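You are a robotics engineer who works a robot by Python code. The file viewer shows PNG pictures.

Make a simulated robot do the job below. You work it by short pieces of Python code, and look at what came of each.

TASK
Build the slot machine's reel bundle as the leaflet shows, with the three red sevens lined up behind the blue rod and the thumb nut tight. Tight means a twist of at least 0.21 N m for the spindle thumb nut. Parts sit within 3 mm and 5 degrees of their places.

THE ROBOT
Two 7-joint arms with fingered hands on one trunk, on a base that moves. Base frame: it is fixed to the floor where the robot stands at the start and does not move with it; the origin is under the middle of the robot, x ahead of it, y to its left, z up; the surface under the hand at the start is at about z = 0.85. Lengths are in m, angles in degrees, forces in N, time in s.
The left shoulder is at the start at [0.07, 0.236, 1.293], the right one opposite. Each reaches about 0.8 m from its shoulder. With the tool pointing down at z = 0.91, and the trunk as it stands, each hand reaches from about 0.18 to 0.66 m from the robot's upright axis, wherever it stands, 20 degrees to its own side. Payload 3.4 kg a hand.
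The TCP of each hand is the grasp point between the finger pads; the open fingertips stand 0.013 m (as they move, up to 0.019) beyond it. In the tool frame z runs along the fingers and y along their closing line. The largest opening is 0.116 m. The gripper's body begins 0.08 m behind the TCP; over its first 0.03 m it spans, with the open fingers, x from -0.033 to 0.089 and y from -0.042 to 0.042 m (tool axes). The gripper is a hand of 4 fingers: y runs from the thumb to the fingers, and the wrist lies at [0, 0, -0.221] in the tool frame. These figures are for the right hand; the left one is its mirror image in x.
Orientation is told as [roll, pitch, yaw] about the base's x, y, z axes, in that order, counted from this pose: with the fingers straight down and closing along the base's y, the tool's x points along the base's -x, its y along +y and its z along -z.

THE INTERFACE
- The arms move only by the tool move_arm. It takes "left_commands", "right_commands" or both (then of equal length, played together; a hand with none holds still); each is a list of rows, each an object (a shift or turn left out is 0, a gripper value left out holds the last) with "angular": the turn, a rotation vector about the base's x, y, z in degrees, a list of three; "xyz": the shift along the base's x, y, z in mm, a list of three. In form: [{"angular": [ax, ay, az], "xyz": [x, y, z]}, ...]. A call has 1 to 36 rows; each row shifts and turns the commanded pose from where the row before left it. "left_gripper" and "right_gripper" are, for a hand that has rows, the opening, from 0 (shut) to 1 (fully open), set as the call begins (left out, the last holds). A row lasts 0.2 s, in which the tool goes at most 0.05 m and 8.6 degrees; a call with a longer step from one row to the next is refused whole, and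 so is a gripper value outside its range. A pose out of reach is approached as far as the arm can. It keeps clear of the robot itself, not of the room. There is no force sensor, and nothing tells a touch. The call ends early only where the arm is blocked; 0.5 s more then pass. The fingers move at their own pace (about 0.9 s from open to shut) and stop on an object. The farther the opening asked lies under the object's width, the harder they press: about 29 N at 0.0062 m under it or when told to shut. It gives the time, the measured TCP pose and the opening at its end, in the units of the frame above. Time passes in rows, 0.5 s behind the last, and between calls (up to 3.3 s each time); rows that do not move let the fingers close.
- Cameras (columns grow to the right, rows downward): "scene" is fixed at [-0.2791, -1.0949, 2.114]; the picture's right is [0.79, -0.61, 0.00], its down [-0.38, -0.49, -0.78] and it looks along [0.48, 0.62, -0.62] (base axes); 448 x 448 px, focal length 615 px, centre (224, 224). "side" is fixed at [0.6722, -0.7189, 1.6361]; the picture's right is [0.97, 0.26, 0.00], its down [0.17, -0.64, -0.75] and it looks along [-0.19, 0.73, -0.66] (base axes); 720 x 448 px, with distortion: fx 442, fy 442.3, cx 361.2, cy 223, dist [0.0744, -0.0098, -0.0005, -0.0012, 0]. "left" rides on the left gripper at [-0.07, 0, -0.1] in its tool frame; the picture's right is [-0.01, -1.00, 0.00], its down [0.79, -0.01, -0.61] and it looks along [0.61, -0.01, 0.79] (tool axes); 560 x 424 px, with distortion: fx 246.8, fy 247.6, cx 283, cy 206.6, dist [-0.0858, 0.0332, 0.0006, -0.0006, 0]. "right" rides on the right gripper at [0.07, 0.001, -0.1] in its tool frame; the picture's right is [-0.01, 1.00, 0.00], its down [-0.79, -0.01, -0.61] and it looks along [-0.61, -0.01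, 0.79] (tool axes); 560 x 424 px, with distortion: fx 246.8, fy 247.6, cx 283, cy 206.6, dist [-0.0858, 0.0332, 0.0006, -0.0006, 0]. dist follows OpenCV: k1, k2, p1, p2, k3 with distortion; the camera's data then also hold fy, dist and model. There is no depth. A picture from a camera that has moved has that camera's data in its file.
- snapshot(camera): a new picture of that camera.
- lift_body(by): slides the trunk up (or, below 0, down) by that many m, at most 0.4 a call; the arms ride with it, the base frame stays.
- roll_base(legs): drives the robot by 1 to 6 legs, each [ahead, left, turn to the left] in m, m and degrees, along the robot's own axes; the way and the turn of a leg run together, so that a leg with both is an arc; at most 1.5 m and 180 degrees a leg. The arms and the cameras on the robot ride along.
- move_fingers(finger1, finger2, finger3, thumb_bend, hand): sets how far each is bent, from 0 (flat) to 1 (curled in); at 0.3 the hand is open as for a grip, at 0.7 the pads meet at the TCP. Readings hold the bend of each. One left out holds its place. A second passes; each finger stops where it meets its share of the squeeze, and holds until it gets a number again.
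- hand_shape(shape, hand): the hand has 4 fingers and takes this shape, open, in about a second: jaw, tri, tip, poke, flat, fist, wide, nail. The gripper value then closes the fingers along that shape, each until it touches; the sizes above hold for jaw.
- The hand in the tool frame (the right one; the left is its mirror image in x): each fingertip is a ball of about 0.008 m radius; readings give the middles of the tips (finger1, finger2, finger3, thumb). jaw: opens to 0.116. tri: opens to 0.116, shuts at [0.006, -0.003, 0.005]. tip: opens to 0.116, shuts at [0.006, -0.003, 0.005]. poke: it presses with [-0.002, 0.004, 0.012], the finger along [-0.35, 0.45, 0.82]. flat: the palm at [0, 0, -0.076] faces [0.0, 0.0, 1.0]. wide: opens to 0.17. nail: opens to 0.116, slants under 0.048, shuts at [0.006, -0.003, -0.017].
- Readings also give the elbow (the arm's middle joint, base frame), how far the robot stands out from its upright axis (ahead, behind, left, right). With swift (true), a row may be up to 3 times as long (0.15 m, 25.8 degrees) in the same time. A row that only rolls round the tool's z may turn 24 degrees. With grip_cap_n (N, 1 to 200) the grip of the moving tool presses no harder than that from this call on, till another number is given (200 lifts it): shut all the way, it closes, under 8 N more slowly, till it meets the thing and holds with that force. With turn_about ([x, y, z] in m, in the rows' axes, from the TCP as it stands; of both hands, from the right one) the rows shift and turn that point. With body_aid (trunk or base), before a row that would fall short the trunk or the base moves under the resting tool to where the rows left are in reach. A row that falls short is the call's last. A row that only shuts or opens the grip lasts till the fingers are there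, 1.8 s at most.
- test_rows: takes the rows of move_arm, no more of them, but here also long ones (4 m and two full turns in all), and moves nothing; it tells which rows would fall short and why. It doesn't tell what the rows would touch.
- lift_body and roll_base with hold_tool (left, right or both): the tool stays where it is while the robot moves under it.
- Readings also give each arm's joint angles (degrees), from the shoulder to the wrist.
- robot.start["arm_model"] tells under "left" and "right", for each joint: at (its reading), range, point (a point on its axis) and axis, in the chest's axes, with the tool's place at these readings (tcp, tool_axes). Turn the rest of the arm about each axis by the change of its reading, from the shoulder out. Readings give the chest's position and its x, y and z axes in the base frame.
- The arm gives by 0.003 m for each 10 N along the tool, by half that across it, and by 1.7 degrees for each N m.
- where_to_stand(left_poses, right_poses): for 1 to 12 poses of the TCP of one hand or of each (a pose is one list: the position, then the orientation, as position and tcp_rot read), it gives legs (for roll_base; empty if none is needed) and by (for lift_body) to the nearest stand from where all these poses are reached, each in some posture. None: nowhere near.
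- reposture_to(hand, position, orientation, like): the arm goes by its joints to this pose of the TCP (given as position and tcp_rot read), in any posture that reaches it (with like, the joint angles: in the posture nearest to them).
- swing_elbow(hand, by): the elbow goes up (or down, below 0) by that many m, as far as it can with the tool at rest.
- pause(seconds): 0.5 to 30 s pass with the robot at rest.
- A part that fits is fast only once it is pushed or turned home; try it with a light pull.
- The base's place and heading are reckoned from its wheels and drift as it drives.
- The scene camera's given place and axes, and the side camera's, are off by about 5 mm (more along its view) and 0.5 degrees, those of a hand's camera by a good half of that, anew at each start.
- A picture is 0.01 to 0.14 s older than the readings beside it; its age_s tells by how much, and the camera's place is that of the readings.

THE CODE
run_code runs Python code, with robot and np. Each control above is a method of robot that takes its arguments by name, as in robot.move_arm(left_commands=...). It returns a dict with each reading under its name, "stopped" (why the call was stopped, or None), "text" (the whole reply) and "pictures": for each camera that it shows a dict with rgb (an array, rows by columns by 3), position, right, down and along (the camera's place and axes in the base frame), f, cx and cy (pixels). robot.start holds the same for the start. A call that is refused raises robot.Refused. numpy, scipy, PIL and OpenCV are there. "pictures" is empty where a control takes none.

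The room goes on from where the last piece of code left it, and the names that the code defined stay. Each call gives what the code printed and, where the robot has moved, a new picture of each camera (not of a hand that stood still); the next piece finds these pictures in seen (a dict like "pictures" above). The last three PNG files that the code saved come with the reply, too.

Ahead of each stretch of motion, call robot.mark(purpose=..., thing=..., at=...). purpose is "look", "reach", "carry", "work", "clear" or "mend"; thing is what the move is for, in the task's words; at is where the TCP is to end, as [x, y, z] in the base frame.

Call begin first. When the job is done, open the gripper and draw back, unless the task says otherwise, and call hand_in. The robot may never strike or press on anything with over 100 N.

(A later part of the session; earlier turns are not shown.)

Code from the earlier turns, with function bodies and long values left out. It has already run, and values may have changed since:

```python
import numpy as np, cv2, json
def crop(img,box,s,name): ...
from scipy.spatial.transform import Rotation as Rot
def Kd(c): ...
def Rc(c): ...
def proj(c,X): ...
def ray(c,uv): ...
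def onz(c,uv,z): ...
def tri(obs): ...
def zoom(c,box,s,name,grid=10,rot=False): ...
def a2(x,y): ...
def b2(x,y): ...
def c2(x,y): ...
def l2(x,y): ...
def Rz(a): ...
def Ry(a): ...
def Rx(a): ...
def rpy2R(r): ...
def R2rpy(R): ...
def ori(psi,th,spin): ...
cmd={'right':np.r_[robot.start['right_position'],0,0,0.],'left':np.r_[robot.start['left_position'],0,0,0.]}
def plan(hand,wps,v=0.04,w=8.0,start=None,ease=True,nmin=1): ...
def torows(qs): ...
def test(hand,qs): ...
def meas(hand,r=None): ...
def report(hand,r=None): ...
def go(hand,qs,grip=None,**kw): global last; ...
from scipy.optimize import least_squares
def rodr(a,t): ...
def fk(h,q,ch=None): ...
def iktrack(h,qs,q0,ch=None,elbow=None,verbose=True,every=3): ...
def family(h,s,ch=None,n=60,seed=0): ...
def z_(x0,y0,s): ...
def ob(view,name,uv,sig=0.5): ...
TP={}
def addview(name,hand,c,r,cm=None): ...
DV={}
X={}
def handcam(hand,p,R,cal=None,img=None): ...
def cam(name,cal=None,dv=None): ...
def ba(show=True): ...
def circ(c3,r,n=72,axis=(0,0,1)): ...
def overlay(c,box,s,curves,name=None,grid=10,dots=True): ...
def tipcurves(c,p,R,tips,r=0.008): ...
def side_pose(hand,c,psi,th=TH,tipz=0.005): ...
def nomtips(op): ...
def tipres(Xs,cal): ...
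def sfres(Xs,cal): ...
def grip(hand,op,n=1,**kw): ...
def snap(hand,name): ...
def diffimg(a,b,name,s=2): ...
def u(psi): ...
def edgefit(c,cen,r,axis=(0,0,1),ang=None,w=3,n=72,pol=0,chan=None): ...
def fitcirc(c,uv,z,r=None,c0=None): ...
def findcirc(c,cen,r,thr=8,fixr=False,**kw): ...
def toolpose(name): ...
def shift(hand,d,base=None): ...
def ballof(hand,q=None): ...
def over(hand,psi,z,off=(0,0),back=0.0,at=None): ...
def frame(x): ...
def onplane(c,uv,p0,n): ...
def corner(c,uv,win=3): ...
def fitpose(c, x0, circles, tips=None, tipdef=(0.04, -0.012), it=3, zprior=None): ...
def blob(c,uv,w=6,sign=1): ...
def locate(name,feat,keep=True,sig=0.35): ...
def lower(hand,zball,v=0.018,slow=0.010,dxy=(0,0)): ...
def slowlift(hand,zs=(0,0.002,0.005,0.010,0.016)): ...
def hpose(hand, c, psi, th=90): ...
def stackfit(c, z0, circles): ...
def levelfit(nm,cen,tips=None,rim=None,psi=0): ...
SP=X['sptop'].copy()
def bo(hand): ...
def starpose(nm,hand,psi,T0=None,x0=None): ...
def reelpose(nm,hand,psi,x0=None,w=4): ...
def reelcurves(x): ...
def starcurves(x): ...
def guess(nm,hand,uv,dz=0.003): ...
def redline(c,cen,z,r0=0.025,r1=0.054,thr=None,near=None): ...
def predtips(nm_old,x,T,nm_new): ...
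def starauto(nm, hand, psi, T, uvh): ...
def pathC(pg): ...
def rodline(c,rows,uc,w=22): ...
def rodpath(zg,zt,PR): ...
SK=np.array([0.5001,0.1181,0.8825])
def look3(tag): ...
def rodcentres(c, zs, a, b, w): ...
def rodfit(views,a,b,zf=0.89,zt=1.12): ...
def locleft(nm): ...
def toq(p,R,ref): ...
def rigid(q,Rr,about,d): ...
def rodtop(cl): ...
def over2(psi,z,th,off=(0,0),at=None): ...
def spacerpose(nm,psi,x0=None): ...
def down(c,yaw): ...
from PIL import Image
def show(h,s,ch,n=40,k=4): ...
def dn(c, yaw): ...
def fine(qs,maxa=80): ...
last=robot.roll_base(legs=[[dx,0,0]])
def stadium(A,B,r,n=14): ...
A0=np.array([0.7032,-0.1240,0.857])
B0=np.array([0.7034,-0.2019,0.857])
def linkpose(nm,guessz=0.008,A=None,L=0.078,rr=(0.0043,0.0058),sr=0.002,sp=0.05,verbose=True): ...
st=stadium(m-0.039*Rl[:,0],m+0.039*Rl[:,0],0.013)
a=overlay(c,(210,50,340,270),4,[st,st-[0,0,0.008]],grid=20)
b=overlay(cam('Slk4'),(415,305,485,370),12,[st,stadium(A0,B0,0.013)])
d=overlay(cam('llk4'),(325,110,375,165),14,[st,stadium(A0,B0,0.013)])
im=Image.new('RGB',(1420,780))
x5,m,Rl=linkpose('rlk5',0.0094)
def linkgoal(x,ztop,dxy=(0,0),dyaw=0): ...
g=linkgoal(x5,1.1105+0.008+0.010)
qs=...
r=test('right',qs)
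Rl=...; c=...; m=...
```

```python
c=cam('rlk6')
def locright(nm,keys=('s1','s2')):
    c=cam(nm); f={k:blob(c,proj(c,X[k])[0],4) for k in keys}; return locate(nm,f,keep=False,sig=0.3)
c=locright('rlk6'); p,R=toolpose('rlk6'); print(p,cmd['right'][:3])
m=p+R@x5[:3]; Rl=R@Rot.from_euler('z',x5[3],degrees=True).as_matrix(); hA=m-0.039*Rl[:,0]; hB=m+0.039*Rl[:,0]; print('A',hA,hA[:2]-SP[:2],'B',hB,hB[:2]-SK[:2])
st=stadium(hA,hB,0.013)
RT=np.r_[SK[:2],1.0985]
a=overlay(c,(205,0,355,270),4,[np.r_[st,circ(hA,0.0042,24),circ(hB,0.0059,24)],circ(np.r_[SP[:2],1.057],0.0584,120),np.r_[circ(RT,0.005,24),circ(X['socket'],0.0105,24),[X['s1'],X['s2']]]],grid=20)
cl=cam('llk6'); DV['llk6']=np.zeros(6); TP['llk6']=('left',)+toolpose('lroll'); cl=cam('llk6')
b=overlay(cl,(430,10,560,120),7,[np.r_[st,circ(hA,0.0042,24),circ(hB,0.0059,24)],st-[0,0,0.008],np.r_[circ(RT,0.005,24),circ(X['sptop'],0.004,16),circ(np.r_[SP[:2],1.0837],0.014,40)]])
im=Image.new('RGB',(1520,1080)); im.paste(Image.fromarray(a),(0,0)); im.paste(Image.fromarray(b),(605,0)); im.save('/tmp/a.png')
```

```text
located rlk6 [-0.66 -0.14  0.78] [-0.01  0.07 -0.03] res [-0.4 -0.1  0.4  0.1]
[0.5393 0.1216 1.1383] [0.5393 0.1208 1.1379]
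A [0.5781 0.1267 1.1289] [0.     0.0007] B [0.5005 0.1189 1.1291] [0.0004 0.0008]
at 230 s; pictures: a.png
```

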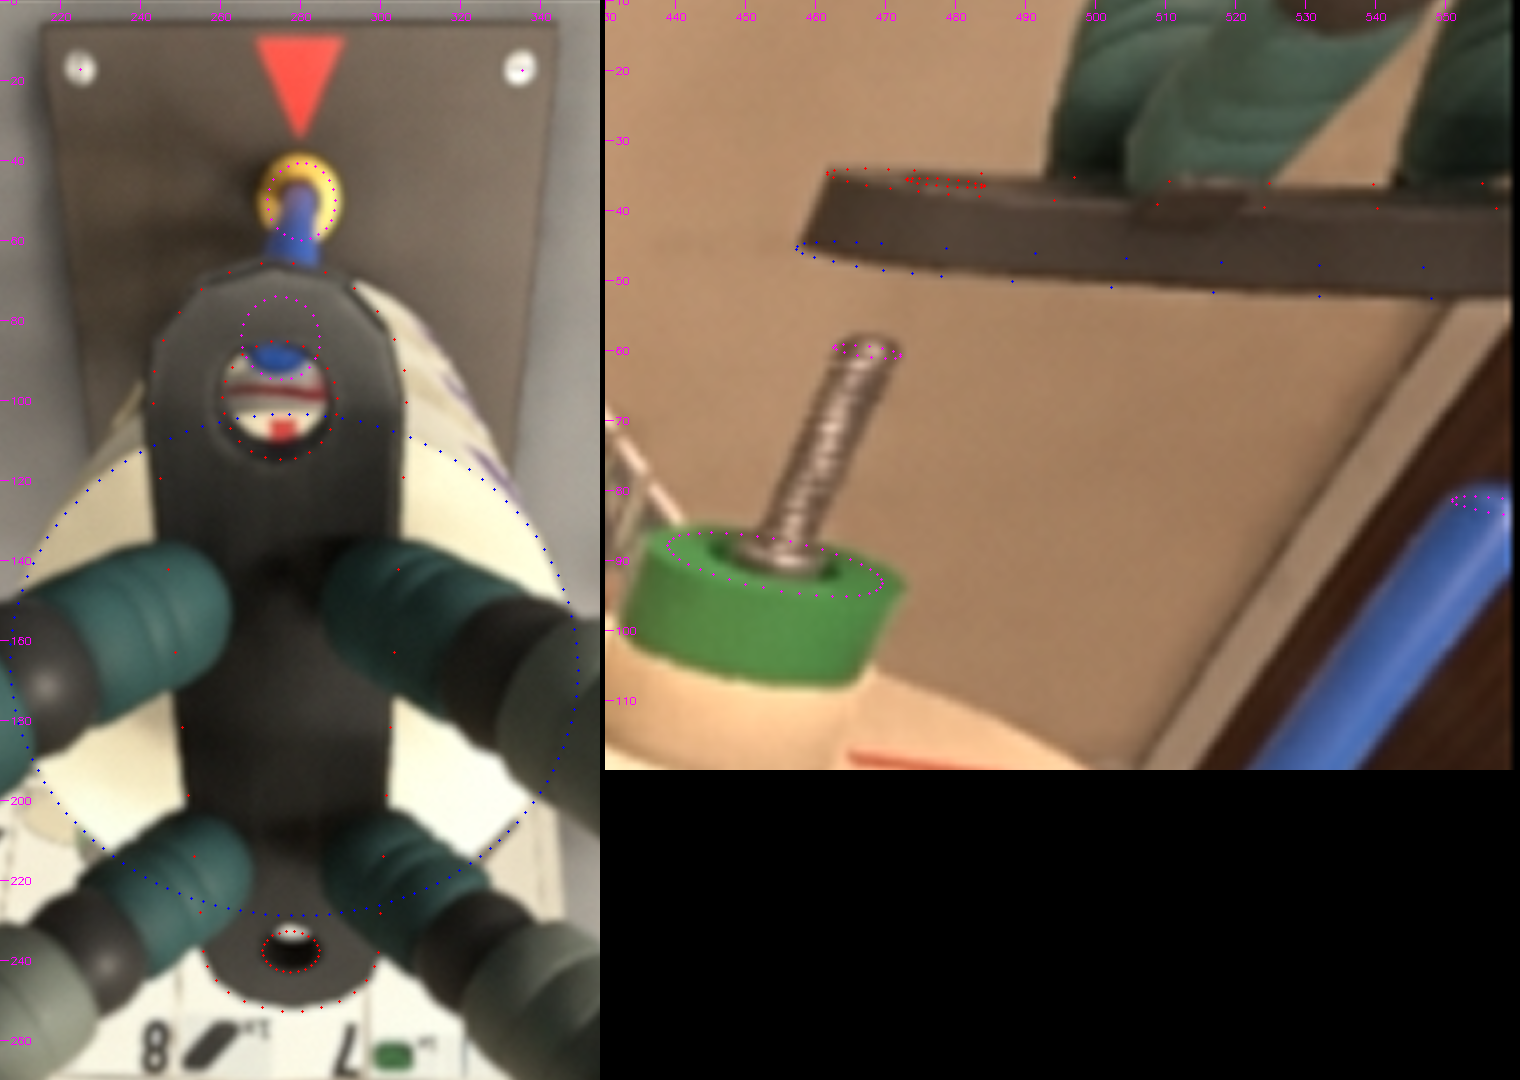

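```python
def rimfit(c,ang,z=1.057,r=0.0584):
    cen=np.r_[SP[:2],z]
    for it in range(3):
        uv,s=edgefit(c,cen,r,ang=ang,w=2); uv=uv[s>12]
        P=onz(c,uv,z)[:,:2]
        f=least_squares(lambda x:np.r_[(np.linalg.norm(P-x[:2],axis=1)-x[2])/0.0002,(x[2]-0.0584)/0.0005],np.r_[cen[:2],r],loss='soft_l1',x_scale=1e-3); cen[:2]=f.x[:2]; r=f.x[2]
    return cen,r,len(uv),np.median(np.abs(f.fun)),uv
ang=np.r_[np.arange(118,158,2),np.arange(214,252,2),np.arange(47,64,2),np.arange(312,326,2)]
cen,r,n,e,uv=rimfit(c,ang); print('reel',cen[:2]-SP[:2],r,n,e)
def rowedges(c,v,u0,u1,w=3):
    g=c['rgb'].astype(float).mean(2)[v-1:v+2].mean(0); d=np.abs(np.diff(g)); out=[]
    for uu in (u0,u1):
        i=np.arange(uu-w,uu+w); ww=np.maximum(d[i]-0.3*d[i].max(),0); out.append((ww@(i+0.5))/ww.sum())
    return out
for v,u0,u1 in ((112,243,305),(120,243,305),(128,244,305),(180,248,303),(190,250,302)):
    e=rowedges(c,v,u0,u1); P=onz(c,[(e[0],v),(e[1],v)],m[2]); d=P-np.r_[SP[:2],m[2]]; a=u(185.9); lat=np.cross([0,0,1],a)
    print(v,np.round(e,1),'along',np.round(d@a*1000,1),'lat',np.round(d@lat*1000,2),'mid',np.round((d@lat).mean()*1000,2))
print('reel centre along/lat',np.round((cen[:2]-SP[:2])@a[:2]*1000,2),np.round((cen[:2]-SP[:2])@lat[:2]*1000,2))
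o=zoom(c,(205,60,355,270),5,None,20)
for q in uv: cv2.circle(o,tuple(np.round((q-[205,60])*5).astype(int)),1,(255,0,0),-1)
Image.fromarray(o).save('/tmp/a.png')
cl=cam('llk6')
print('left: stud',[ (v,np.round(rowedges(cl,v,int(round(proj(cl,np.r_[SP[:2],z])[0][0]-5)),int(round(proj(cl,np.r_[SP[:2],z])[0][0]+5))),1),proj(cl,np.r_[SP[:2],z])[0].round(1)) for z in (1.106,1.10,1.094) for v in [int(round(proj(cl,np.r_[SP[:2],z])[0][1]))]])
print('left: end',rowedges(cl,40,460,460),proj(cl,st[14:28]-[0,0,0.004]).round(1)[np.argmin(proj(cl,st[14:28]-[0,0,0.004])[:,0])])
```

```text
reel [-0.0009 -0.0006] 0.0579512478048763 46 0.8975043902473973
112 [241.4 306.1] along [73.3 73.2] lat [ 13.21 -14.05] mid -0.42
120 [242.2 305.5] along [69.9 69.8] lat [ 13.22 -13.97] mid -0.37
128 [242.9 305.4] along [66.4 66.2] lat [ 13.24 -14.07] mid -0.42
180 [248.5 303.2] along [40.  39.9] lat [ 13.07 -14.2 ] mid -0.57
190 [249.7 302.6] along [34.  33.9] lat [ 12.94 -14.18] mid -0.62
reel centre along/lat 1.0 0.46
left: stud [(66, array([460.9, 469.8]), array([464.9,  65.5])), (73, array([458. , 466.1]), array([461.8,  72.5])), (79, array([455.1, 463.5]), array([458.8,  79.3]))]
left: end [np.float64(459.65533066603905), np.float64(459.65533066603905)] [459.5  40.3]
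at 230 s; pictures: a.png
```

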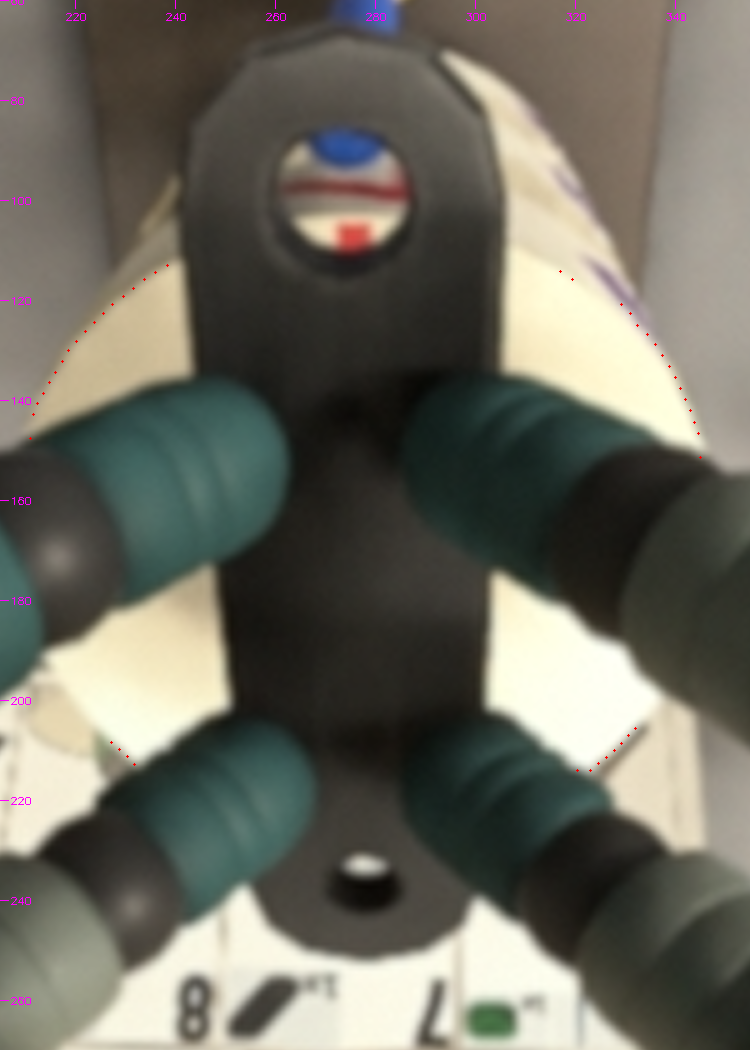

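```python
dd=0.00105*lat+0.0003*a
t1=shift('right',dd+[0,0,-0.009]); t1[3]-=0.2
go('right',np.array([cmd['right'],(cmd['right']+t1)/2+np.r_[dd/2,0,0,0],t1]))
def linkcheck(tag,x=x5,save='/tmp/a.png'):
    c,cl,cs=look3(tag); c=cam('r'+tag)
    try: c=locright('r'+tag)
    except Exception as e: print(e)
    p,R=toolpose('r'+tag); m=p+R@x[:3]; Rl=R@Rot.from_euler('z',x[3],degrees=True).as_matrix(); hA=m-0.039*Rl[:,0]; hB=m+0.039*Rl[:,0]
    print('tcp',p,cmd['right'][:3],'A',np.round((hA[:2]-SP[:2])*1000,2),'B',np.round((hB[:2]-SK[:2])*1000,2),'top',m[2].round(4))
    st=stadium(hA,hB,0.013); TP['l'+tag]=('left',)+toolpose('lroll'); cl=cam('l'+tag)
    a_=overlay(c,(205,0,355,270),4,[np.r_[st,circ(hA,0.0042,24),circ(hB,0.0059,24)],circ(np.r_[SP[:2],1.057],0.0584,120),np.r_[circ(RT,0.005,24),circ(X['sptop'],0.004,16),[X['s1'],X['s2']]]],grid=20)
    b_=overlay(cl,(430,10,560,120),7,[np.r_[st,circ(hA,0.0042,24),circ(hB,0.0059,24)],st-[0,0,0.008],np.r_[circ(RT,0.005,24),circ(X['sptop'],0.004,16)]])
    im=Image.new('RGB',(1520,1080)); im.paste(Image.fromarray(a_),(0,0)); im.paste(Image.fromarray(b_),(605,0)); im.save(save)
    return c,cl,m
c,cl,m=linkcheck('lk7')
cen,r,n,e,uv=rimfit(c,ang); print('reel along/lat',np.round((cen[:2]-SP[:2])@a[:2]*1000,2),np.round((cen[:2]-SP[:2])@lat[:2]*1000,2),r,n,e)
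for v,u0,u1 in ((112,243,305),(120,243,305),(128,244,305),(180,248,303),(190,250,302)):
    e=rowedges(c,v,u0,u1); P=onz(c,[(e[0],v),(e[1],v)],m[2]); d=P-np.r_[SP[:2],m[2]]
    print(v,np.round(e,1),'along',np.round(d@a*1000,1),'mid',np.round((d@lat).mean()*1000,2))
```

```text
stopped None t 231.2 | pos [0.5414 0.1221 1.1295] err mm [2.3 2.3 0.6] rot err [-0.1  -0.01 -0.33]
 open 0.0196 bend [0.67, 0.67, 0.68, 0.64] tips [[0.0181, 0.0136, 0.0027], [-0.0185, 0.0126, 0.0017], [-0.0187, -0.0117, 0.0016], [0.0179, -0.0119, 0.002]]
 joints [94.7, -5.4, -82.8, 97.4, 95.5, -96.1, 7.9] elbow [0.5792, -0.1817, 1.3186] chest [0.2438, 0.0041, 1.2911]
located rlk7 [-0.3  -0.14  1.09] [-0.01  0.04  0.03] res [-0.5  0.1  0.5 -0.1]
tcp [0.5398 0.1213 1.1298] [0.5391 0.1198 1.1289] A [0.48 0.11] B [0.76 0.74] top 1.1205
reel along/lat 1.27 -0.0 0.05773029430390461 42 1.2337044240537733
112 [241. 306.] along [73.  72.7] mid -0.15
120 [242.2 305.5] along [69.6 69.3] mid -0.18
128 [242.9 305.4] along [66.1 65.8] mid -0.21
180 [248.5 303.2] along [39.7 39.4] mid -0.17
190 [249.7 302.6] along [33.7 33.4] mid -0.18
at 231 s; pictures: scene, right, side, a.png
```

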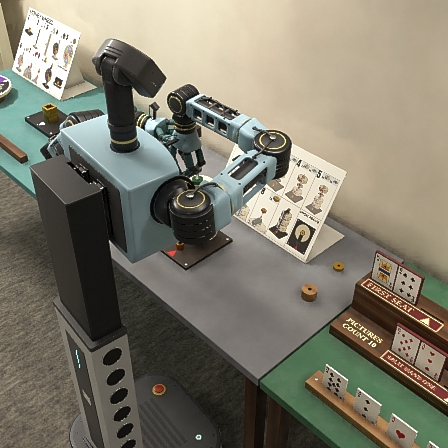

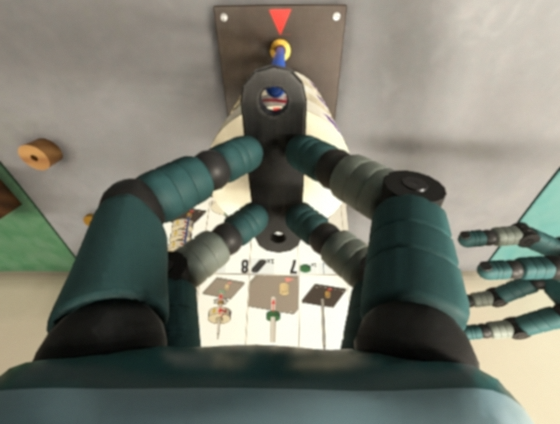

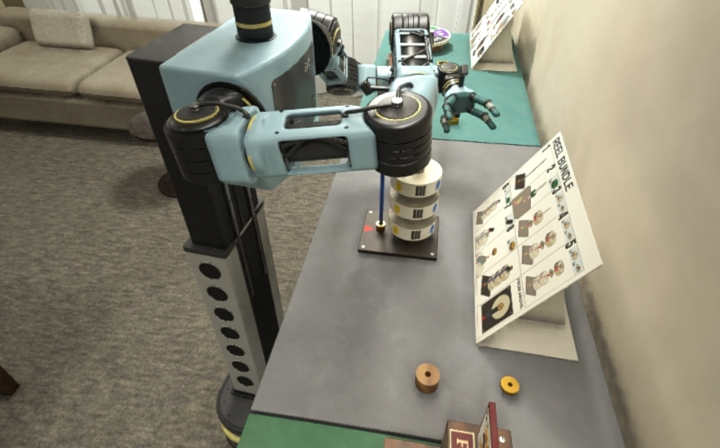

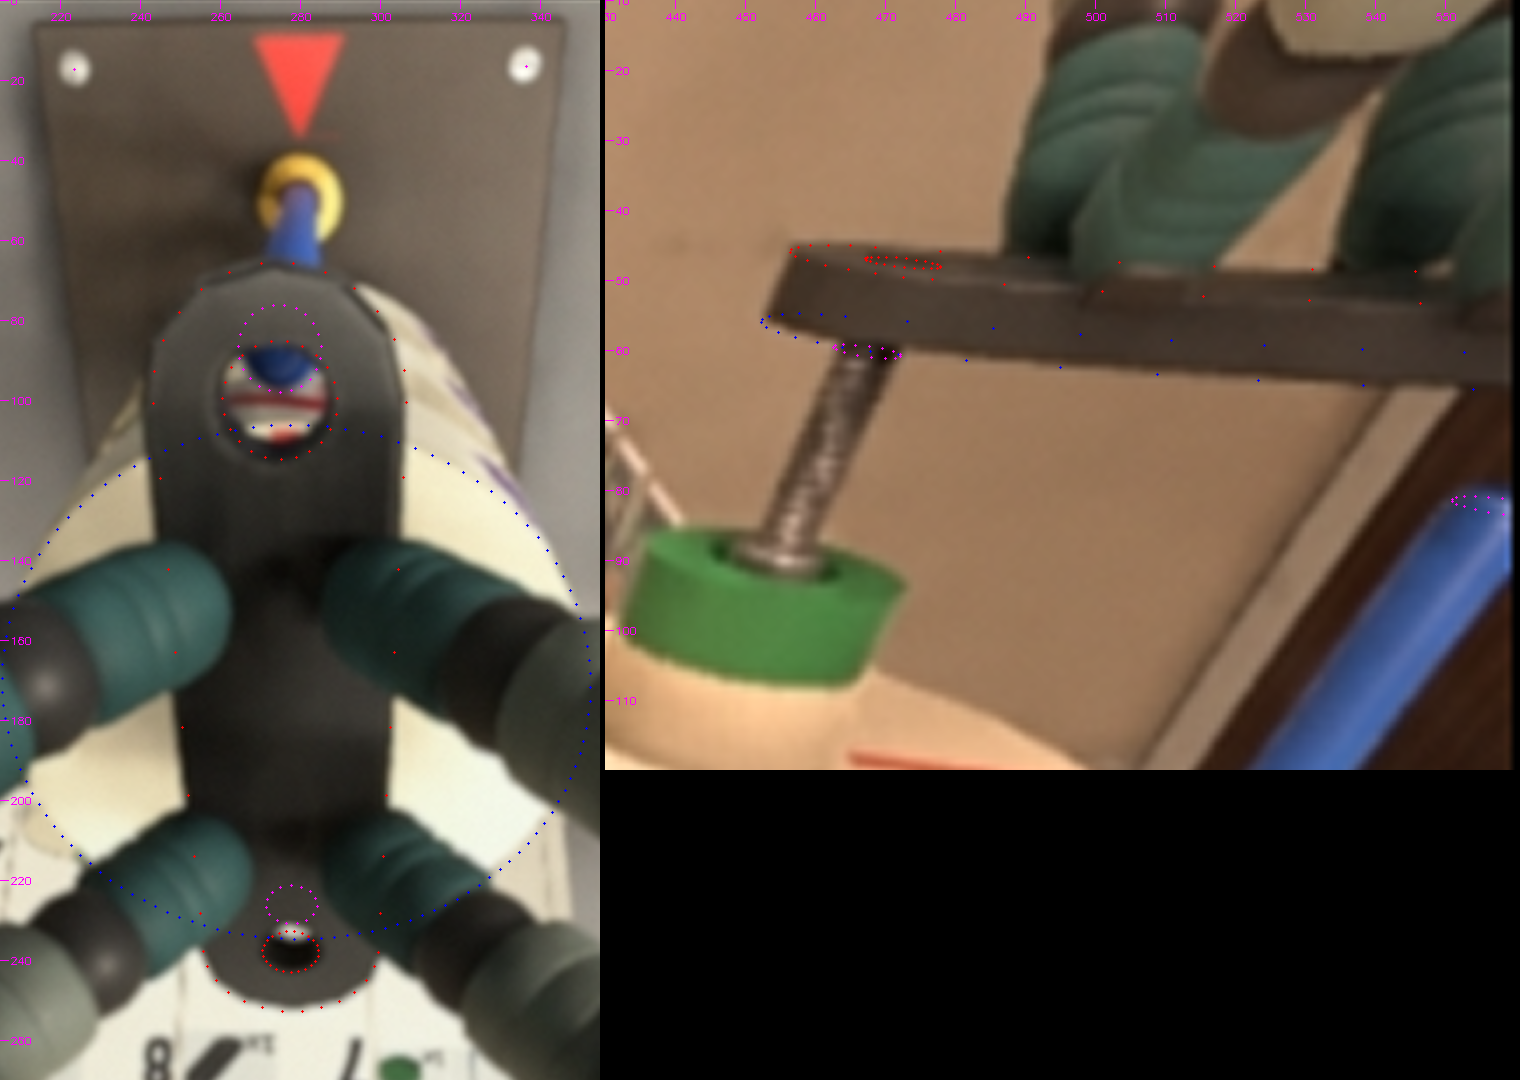

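```python
d0=np.array([-0.0004,-0.0002,0])
go('right',np.array([cmd['right']]+[shift('right',d0+[0,0,-z]) for z in (0.001,0.0025,0.004,0.0055)]))
c,cl,m=linkcheck('lk8')
```

```text
stopped None t 232.4 | pos [0.5391 0.1215 1.1247] err mm [0.4 1.9 1.3] rot err [-0.1  -0.01 -0.33]
 open 0.0196 bend [0.67, 0.67, 0.68, 0.64] tips [[0.0181, 0.0136, 0.0027], [-0.0185, 0.0126, 0.0017], [-0.0187, -0.0117, 0.0016], [0.0179, -0.0119, 0.002]]
 joints [94.2, -5.1, -83.5, 98.0, 94.9, -95.5, 8.2] elbow [0.5809, -0.181, 1.3168] chest [0.2437, 0.0042, 1.2911]
located rlk8 [-0.5   0.12  0.55] [ 0.01  0.05 -0.05] res [-0.2 -0.2  0.3  0.2]
tcp [0.5384 0.1207 1.124 ] [0.5387 0.1196 1.1234] A [-0.86 -0.51] B [-0.59  0.27] top 1.1146
at 232 s; pictures: scene, right, side, a.png
```

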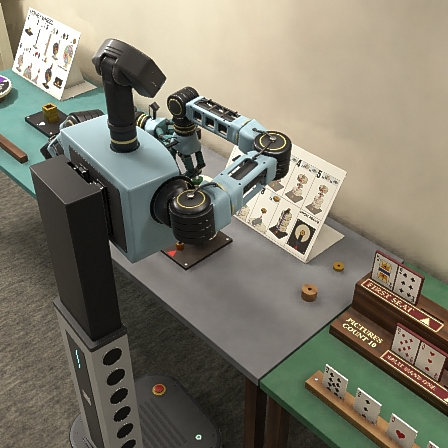

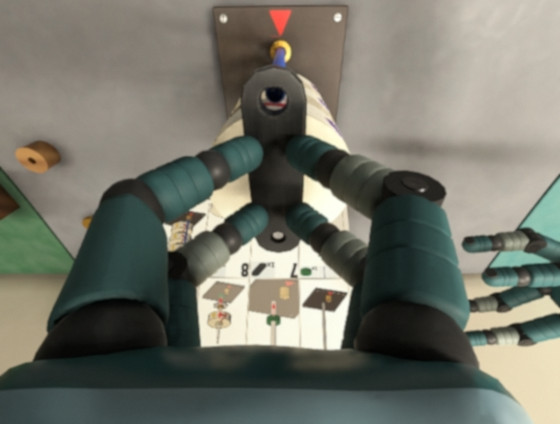

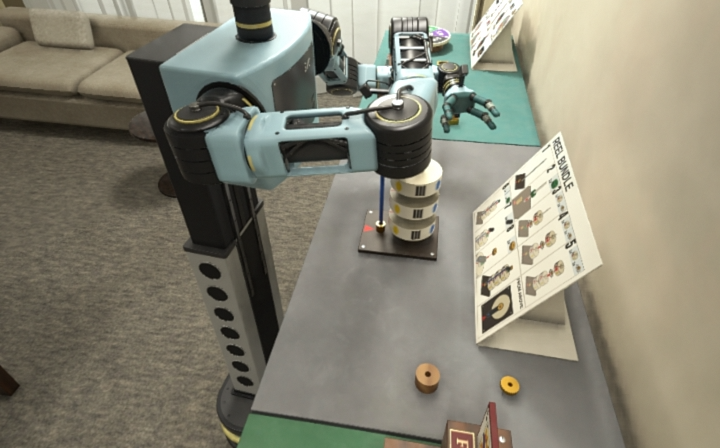

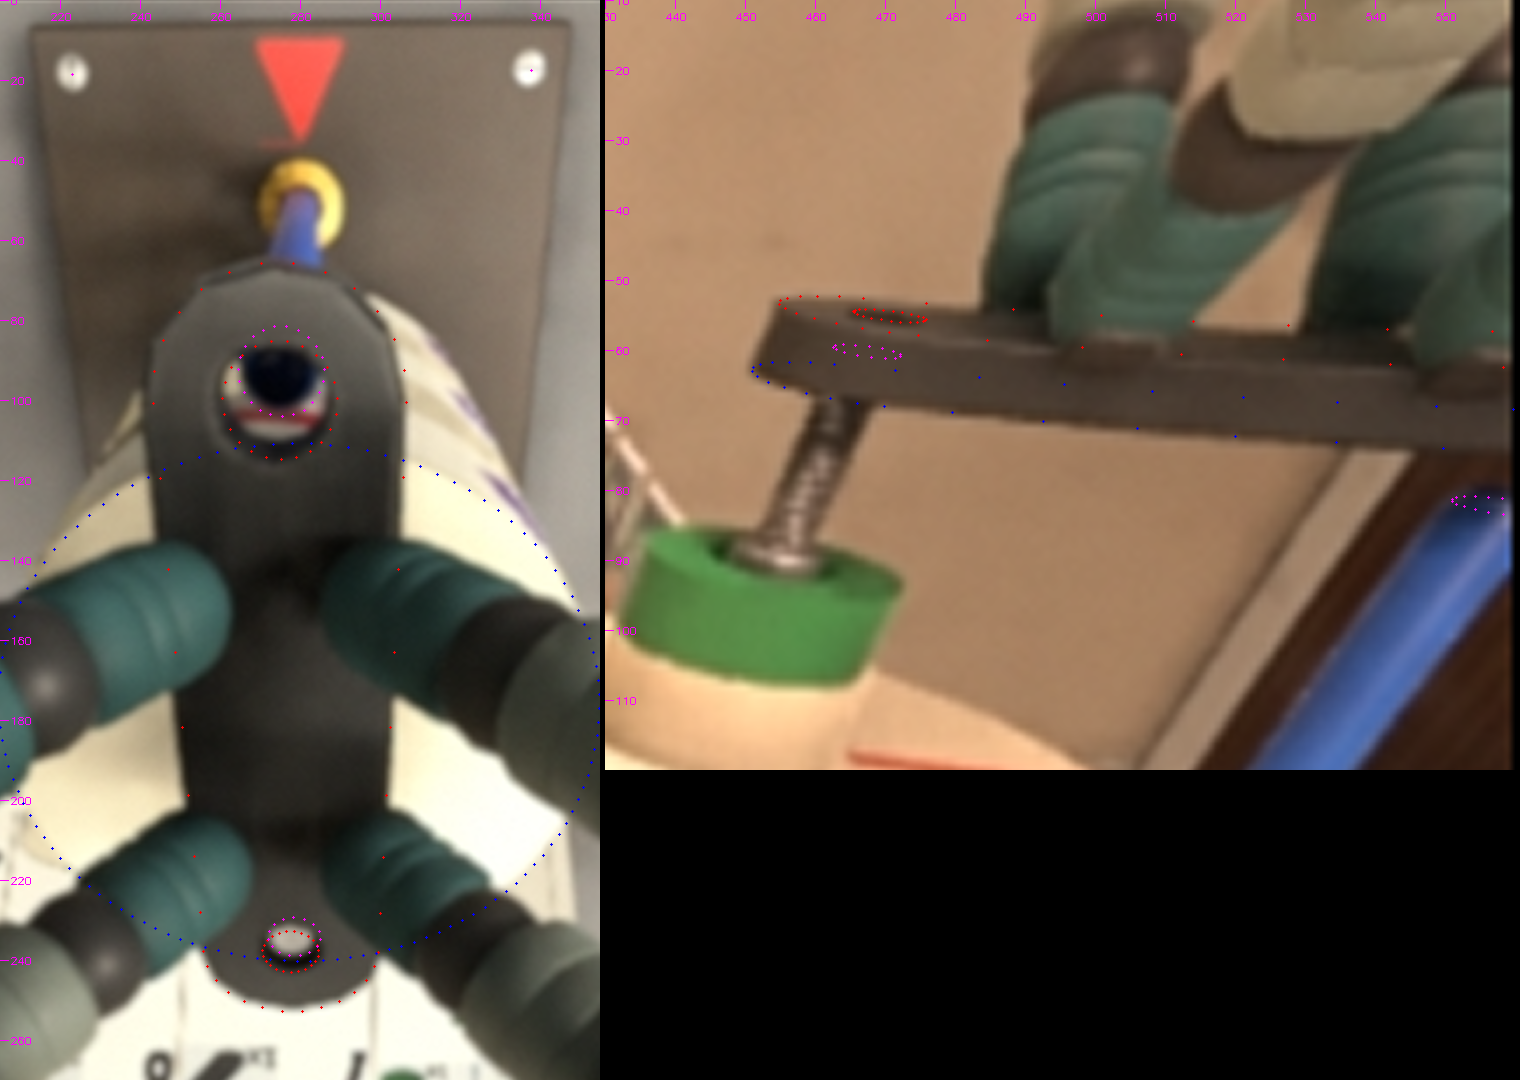

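```python
d0=np.array([0.0002,0,0])
go('right',np.array([cmd['right']]+[shift('right',d0+[0,0,-z]) for z in (0.002,0.005,0.007,0.009,0.011,0.013)]))
c,cl,m=linkcheck('lk9')
```

```text
stopped None t 234.0 | pos [0.5388 0.1204 1.1095] err mm [-0.1  0.8 -0.9] rot err [-0.1  -0.01 -0.33]
 open 0.0196 bend [0.67, 0.67, 0.68, 0.64] tips [[0.0181, 0.0136, 0.0027], [-0.0185, 0.0126, 0.0017], [-0.0187, -0.0117, 0.0016], [0.0179, -0.0119, 0.002]]
 joints [92.9, -5.1, -84.9, 98.4, 93.5, -94.3, 8.3] elbow [0.583, -0.1789, 1.3093] chest [0.2437, 0.0041, 1.2911]
located rlk9 [-0.47  0.31  0.93] [ 0.02  0.05 -0.02] res [-0.4 -0.   0.4  0.1]
tcp [0.5385 0.1204 1.1104] [0.5389 0.1196 1.1104] A [-0.76 -0.76] B [-0.48 -0.06] top 1.1011
at 234 s; pictures: scene, right, side, a.png
```

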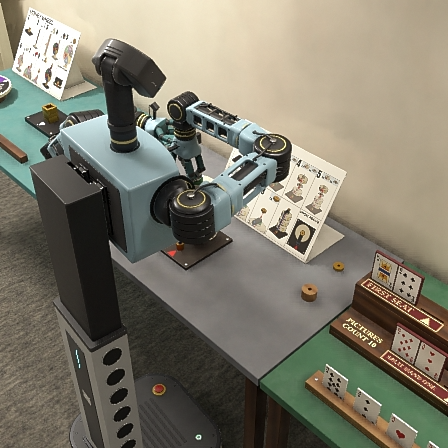

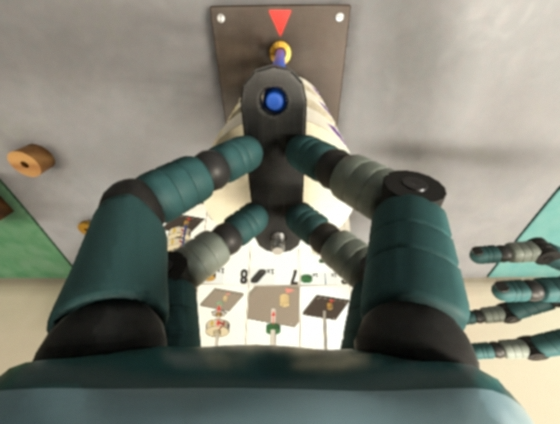

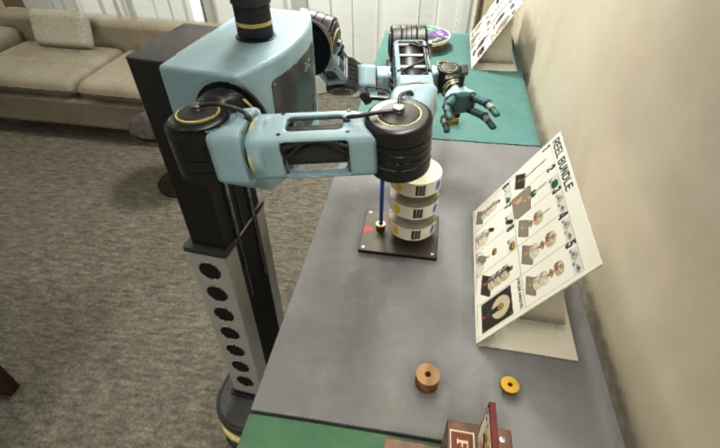

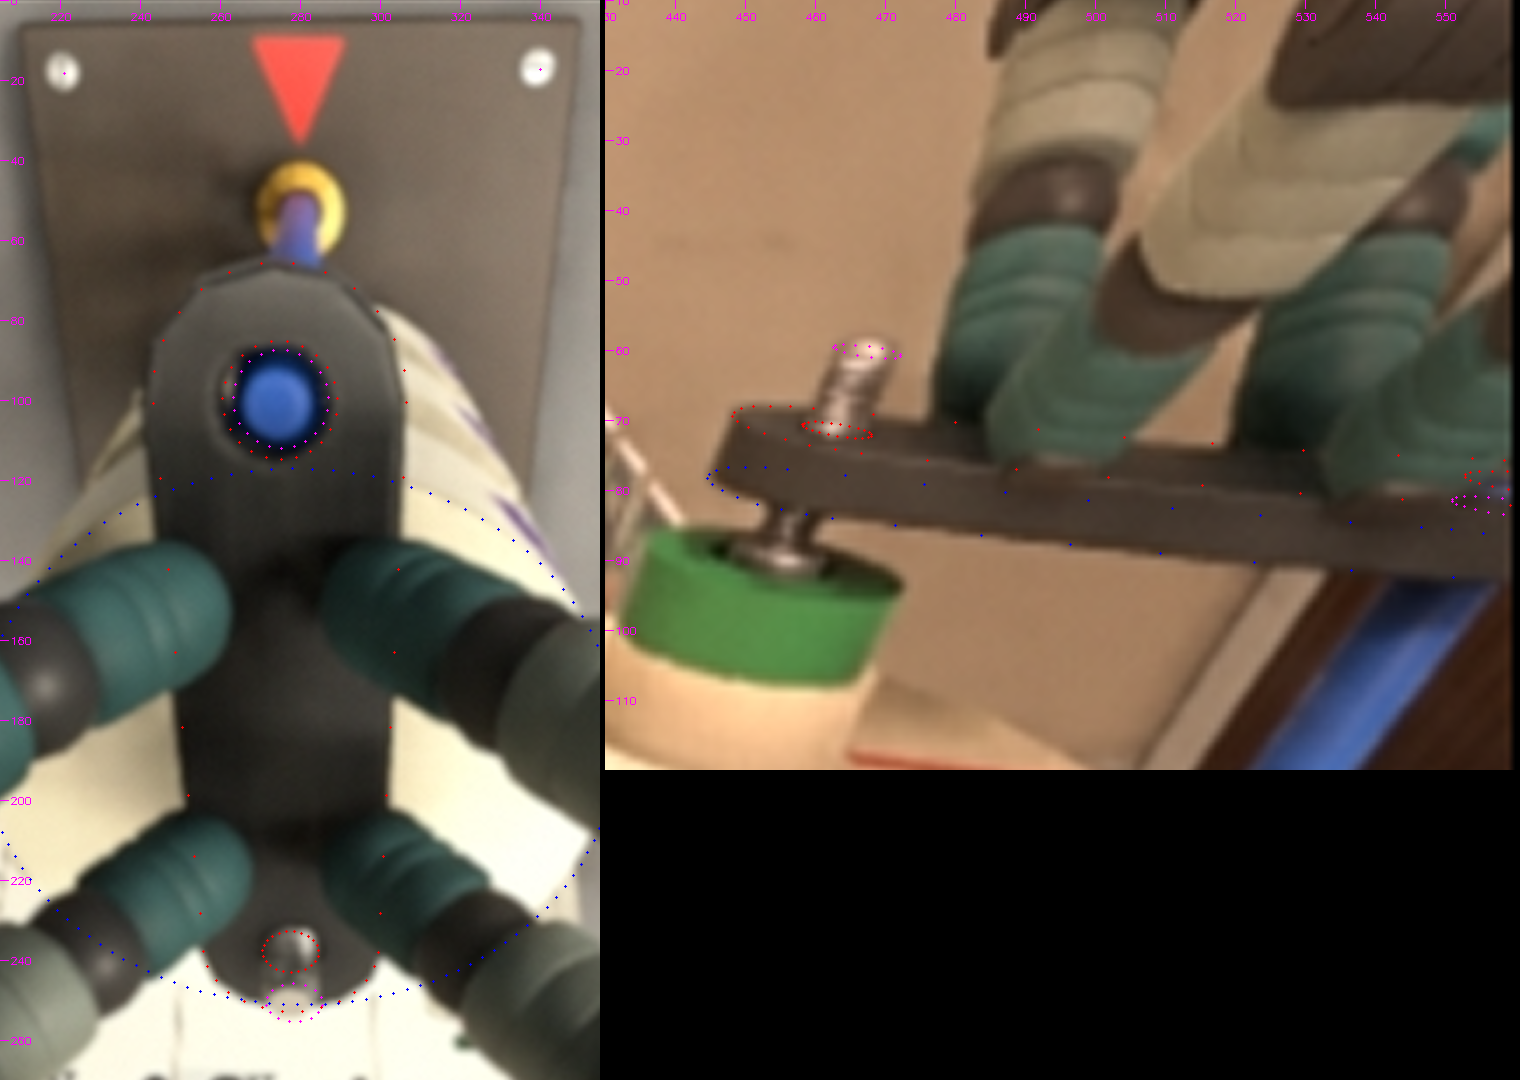

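```python
d0=np.array([0.0002,0.0002,0])
go('right',np.array([cmd['right']]+[shift('right',d0+[0,0,-z]) for z in (0.003,0.006,0.008,0.009)]))
c,cl,m=linkcheck('lk10')
```

```text
stopped None t 235.0 | pos [0.54   0.1212 1.1029] err mm [0.9 1.4 1.5] rot err [-0.09 -0.11 -0.33]
 open 0.0197 bend [0.67, 0.67, 0.68, 0.64] tips [[0.0181, 0.0136, 0.0027], [-0.0185, 0.0126, 0.0017], [-0.0187, -0.0117, 0.0016], [0.0179, -0.0119, 0.002]]
 joints [92.3, -5.0, -85.8, 98.5, 92.7, -93.7, 8.2] elbow [0.5814, -0.1826, 1.3054] chest [0.2434, 0.004, 1.2911]
located rlk10 [-1.03  0.12  1.59] [ 0.01  0.1  -0.  ] res [-0.6  0.   0.6  0. ]
tcp [0.5387 0.1202 1.1034] [0.5391 0.1198 1.1014] A [-0.56 -1.03] B [-0.28 -0.28] top 1.0941
at 235 s; pictures: scene, right, side, a.png
```

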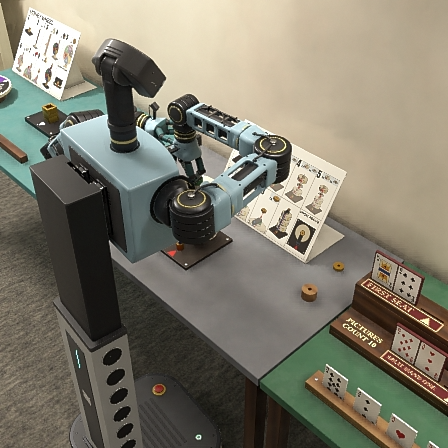

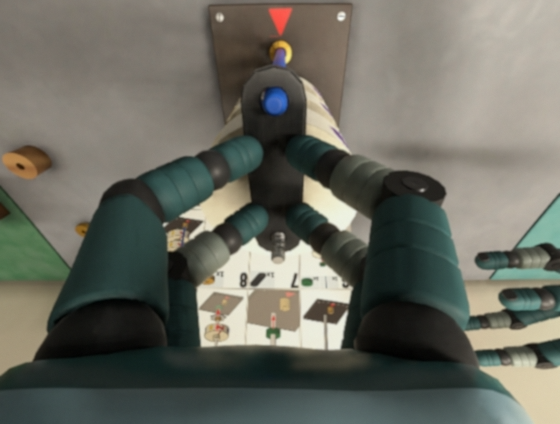

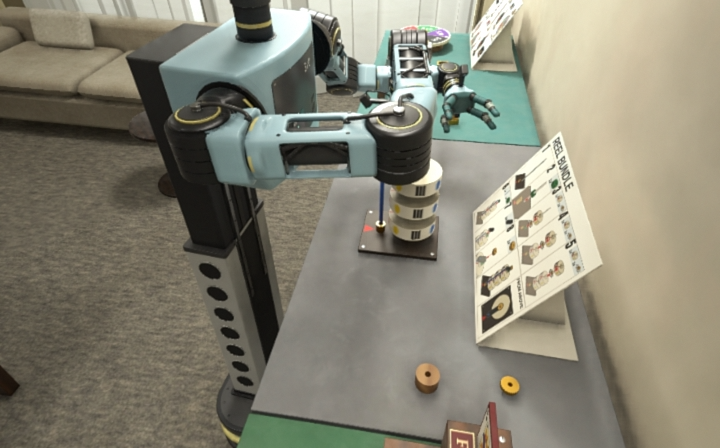

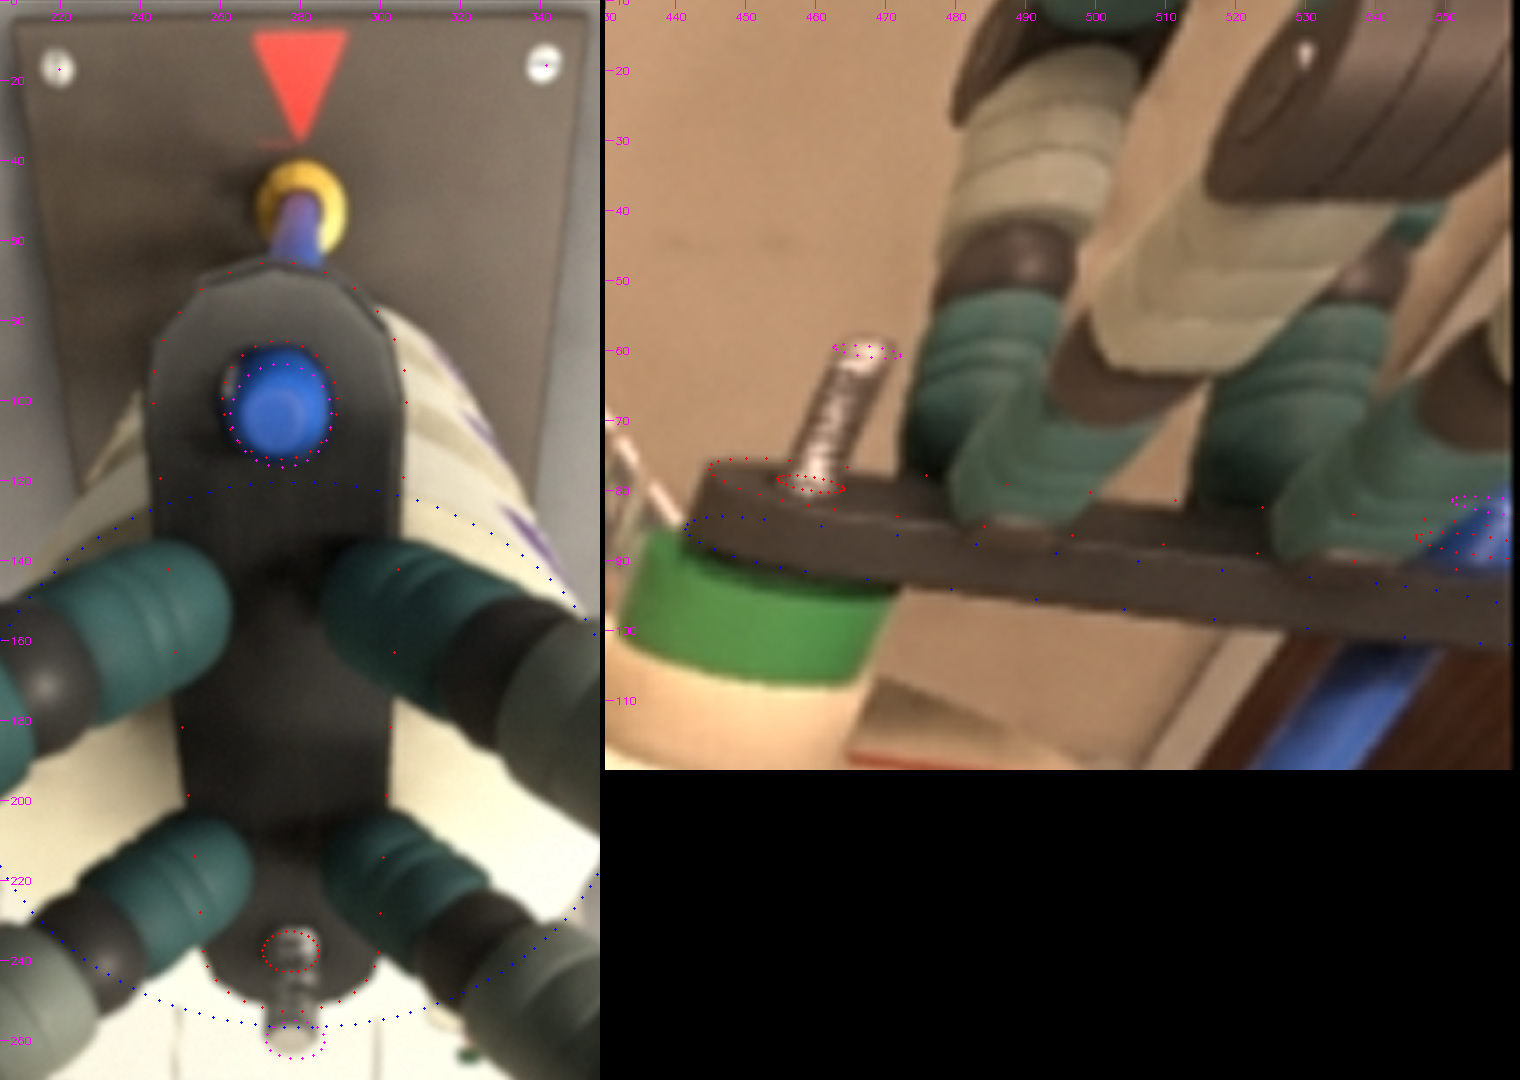

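```python
NUT=np.array([0.8255,-0.2390,0.8645])
pre=down(np.r_[NUT[:2],0.884],255)
q1=np.array([cmd['right']]+[shift('right',[0,0,z]) for z in (0.001,0.008,0.022)])
qs=plan('right',[shift('right',[0.004,-0.008,0.045]),np.r_[0.60,0.03,1.15,200,0,180],np.r_[0.72,-0.13,1.08,235,0,180],np.r_[0.815,-0.23,0.96,255,0,180],pre],v=0.036,w=8,start=q1[-1])
r=test('right',np.r_[q1,qs[1:]])
if 'short' not in r['text']:
    robot.mark(purpose='clear',thing='tie strap',at=[float(v) for v in q1[-1][:3]])
    go('right',q1,grip=0.040/0.116)
    c,cl,m=linkcheck('lk11',save='/tmp/b.png')
    robot.mark(purpose='reach',thing='thumb nut',at=[float(NUT[0]),float(NUT[1]),0.866])
    go('right',qs)
    c,cl,cs=look3('n1')
    cN,rN,eN,uvN=findcirc(c,NUT,0.016,w=5,chan=(1,0,-1),ang=np.arange(0,360,6)); p,R=toolpose('rn1'); print(cN,rN,'in tool',(cN-p)@R,p)
    overlay(c,(205,80,345,220),7,[circ(cN,0.016,48),circ(cN,0.0036,24),circ(cN-[0,0,0.0105],0.016,48)],'/tmp/a.png',grid=20);
```

```text
21 rows: every row is in reach
right fingertips at the last pose, as now bent (base frame): [[0.808, -0.253, 0.886], [0.818, -0.216, 0.887], [0.842, -0.223, 0.887], [0.832, -0.259, 0.887]]
stopped None t 236.9 | pos [0.5406 0.1208 1.1238] err mm [1.5 1.  0.4] rot err [-0.1  -0.01 -0.33]
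 open 0.0404 bend [0.56, 0.56, 0.56, 0.56] tips [[0.0181, 0.0279, 0.0052], [-0.0188, 0.0291, 0.005], [-0.0189, -0.0281, 0.0047], [0.0186, -0.0274, 0.005]]
 joints [93.8, -5.1, -83.2, 97.8, 94.6, -95.8, 8.0] elbow [0.5805, -0.1826, 1.3146] chest [0.2437, 0.0041, 1.2911]
located rlk11 [-1.05 -0.43  0.62] [-0.03  0.09 -0.02] res [-0.3 -0.1  0.2  0. ]
tcp [0.5395 0.1198 1.1234] [0.5391 0.1198 1.1234] A [ 0.21 -1.42] B [ 0.48 -0.66] top 1.1141
stopped None t 241.0 | pos [ 0.8251 -0.2393  0.8883] err mm [-0.4 -0.3 -0.7] rot err [-0.04  0.22 -0.1 ]
 open 0.0404 bend [0.56, 0.56, 0.56, 0.56] tips [[0.0181, 0.0279, 0.0052], [-0.0188, 0.0291, 0.005], [-0.0189, -0.0281, 0.0047], [0.0186, -0.0274, 0.005]]
 joints [69.4, 28.0, -88.1, 52.0, 80.2, -72.9, -139.7] elbow [0.5497, -0.3377, 1.2039] chest [0.2441, 0.0024, 1.2933]
[ 0.8253 -0.2377  0.8645] 0.016302314380482102 in tool [-0.0013  0.0007  0.0236] [ 0.8258 -0.2391  0.8881]
at 241 s; pictures: scene, right, side, b.png, a.png
```

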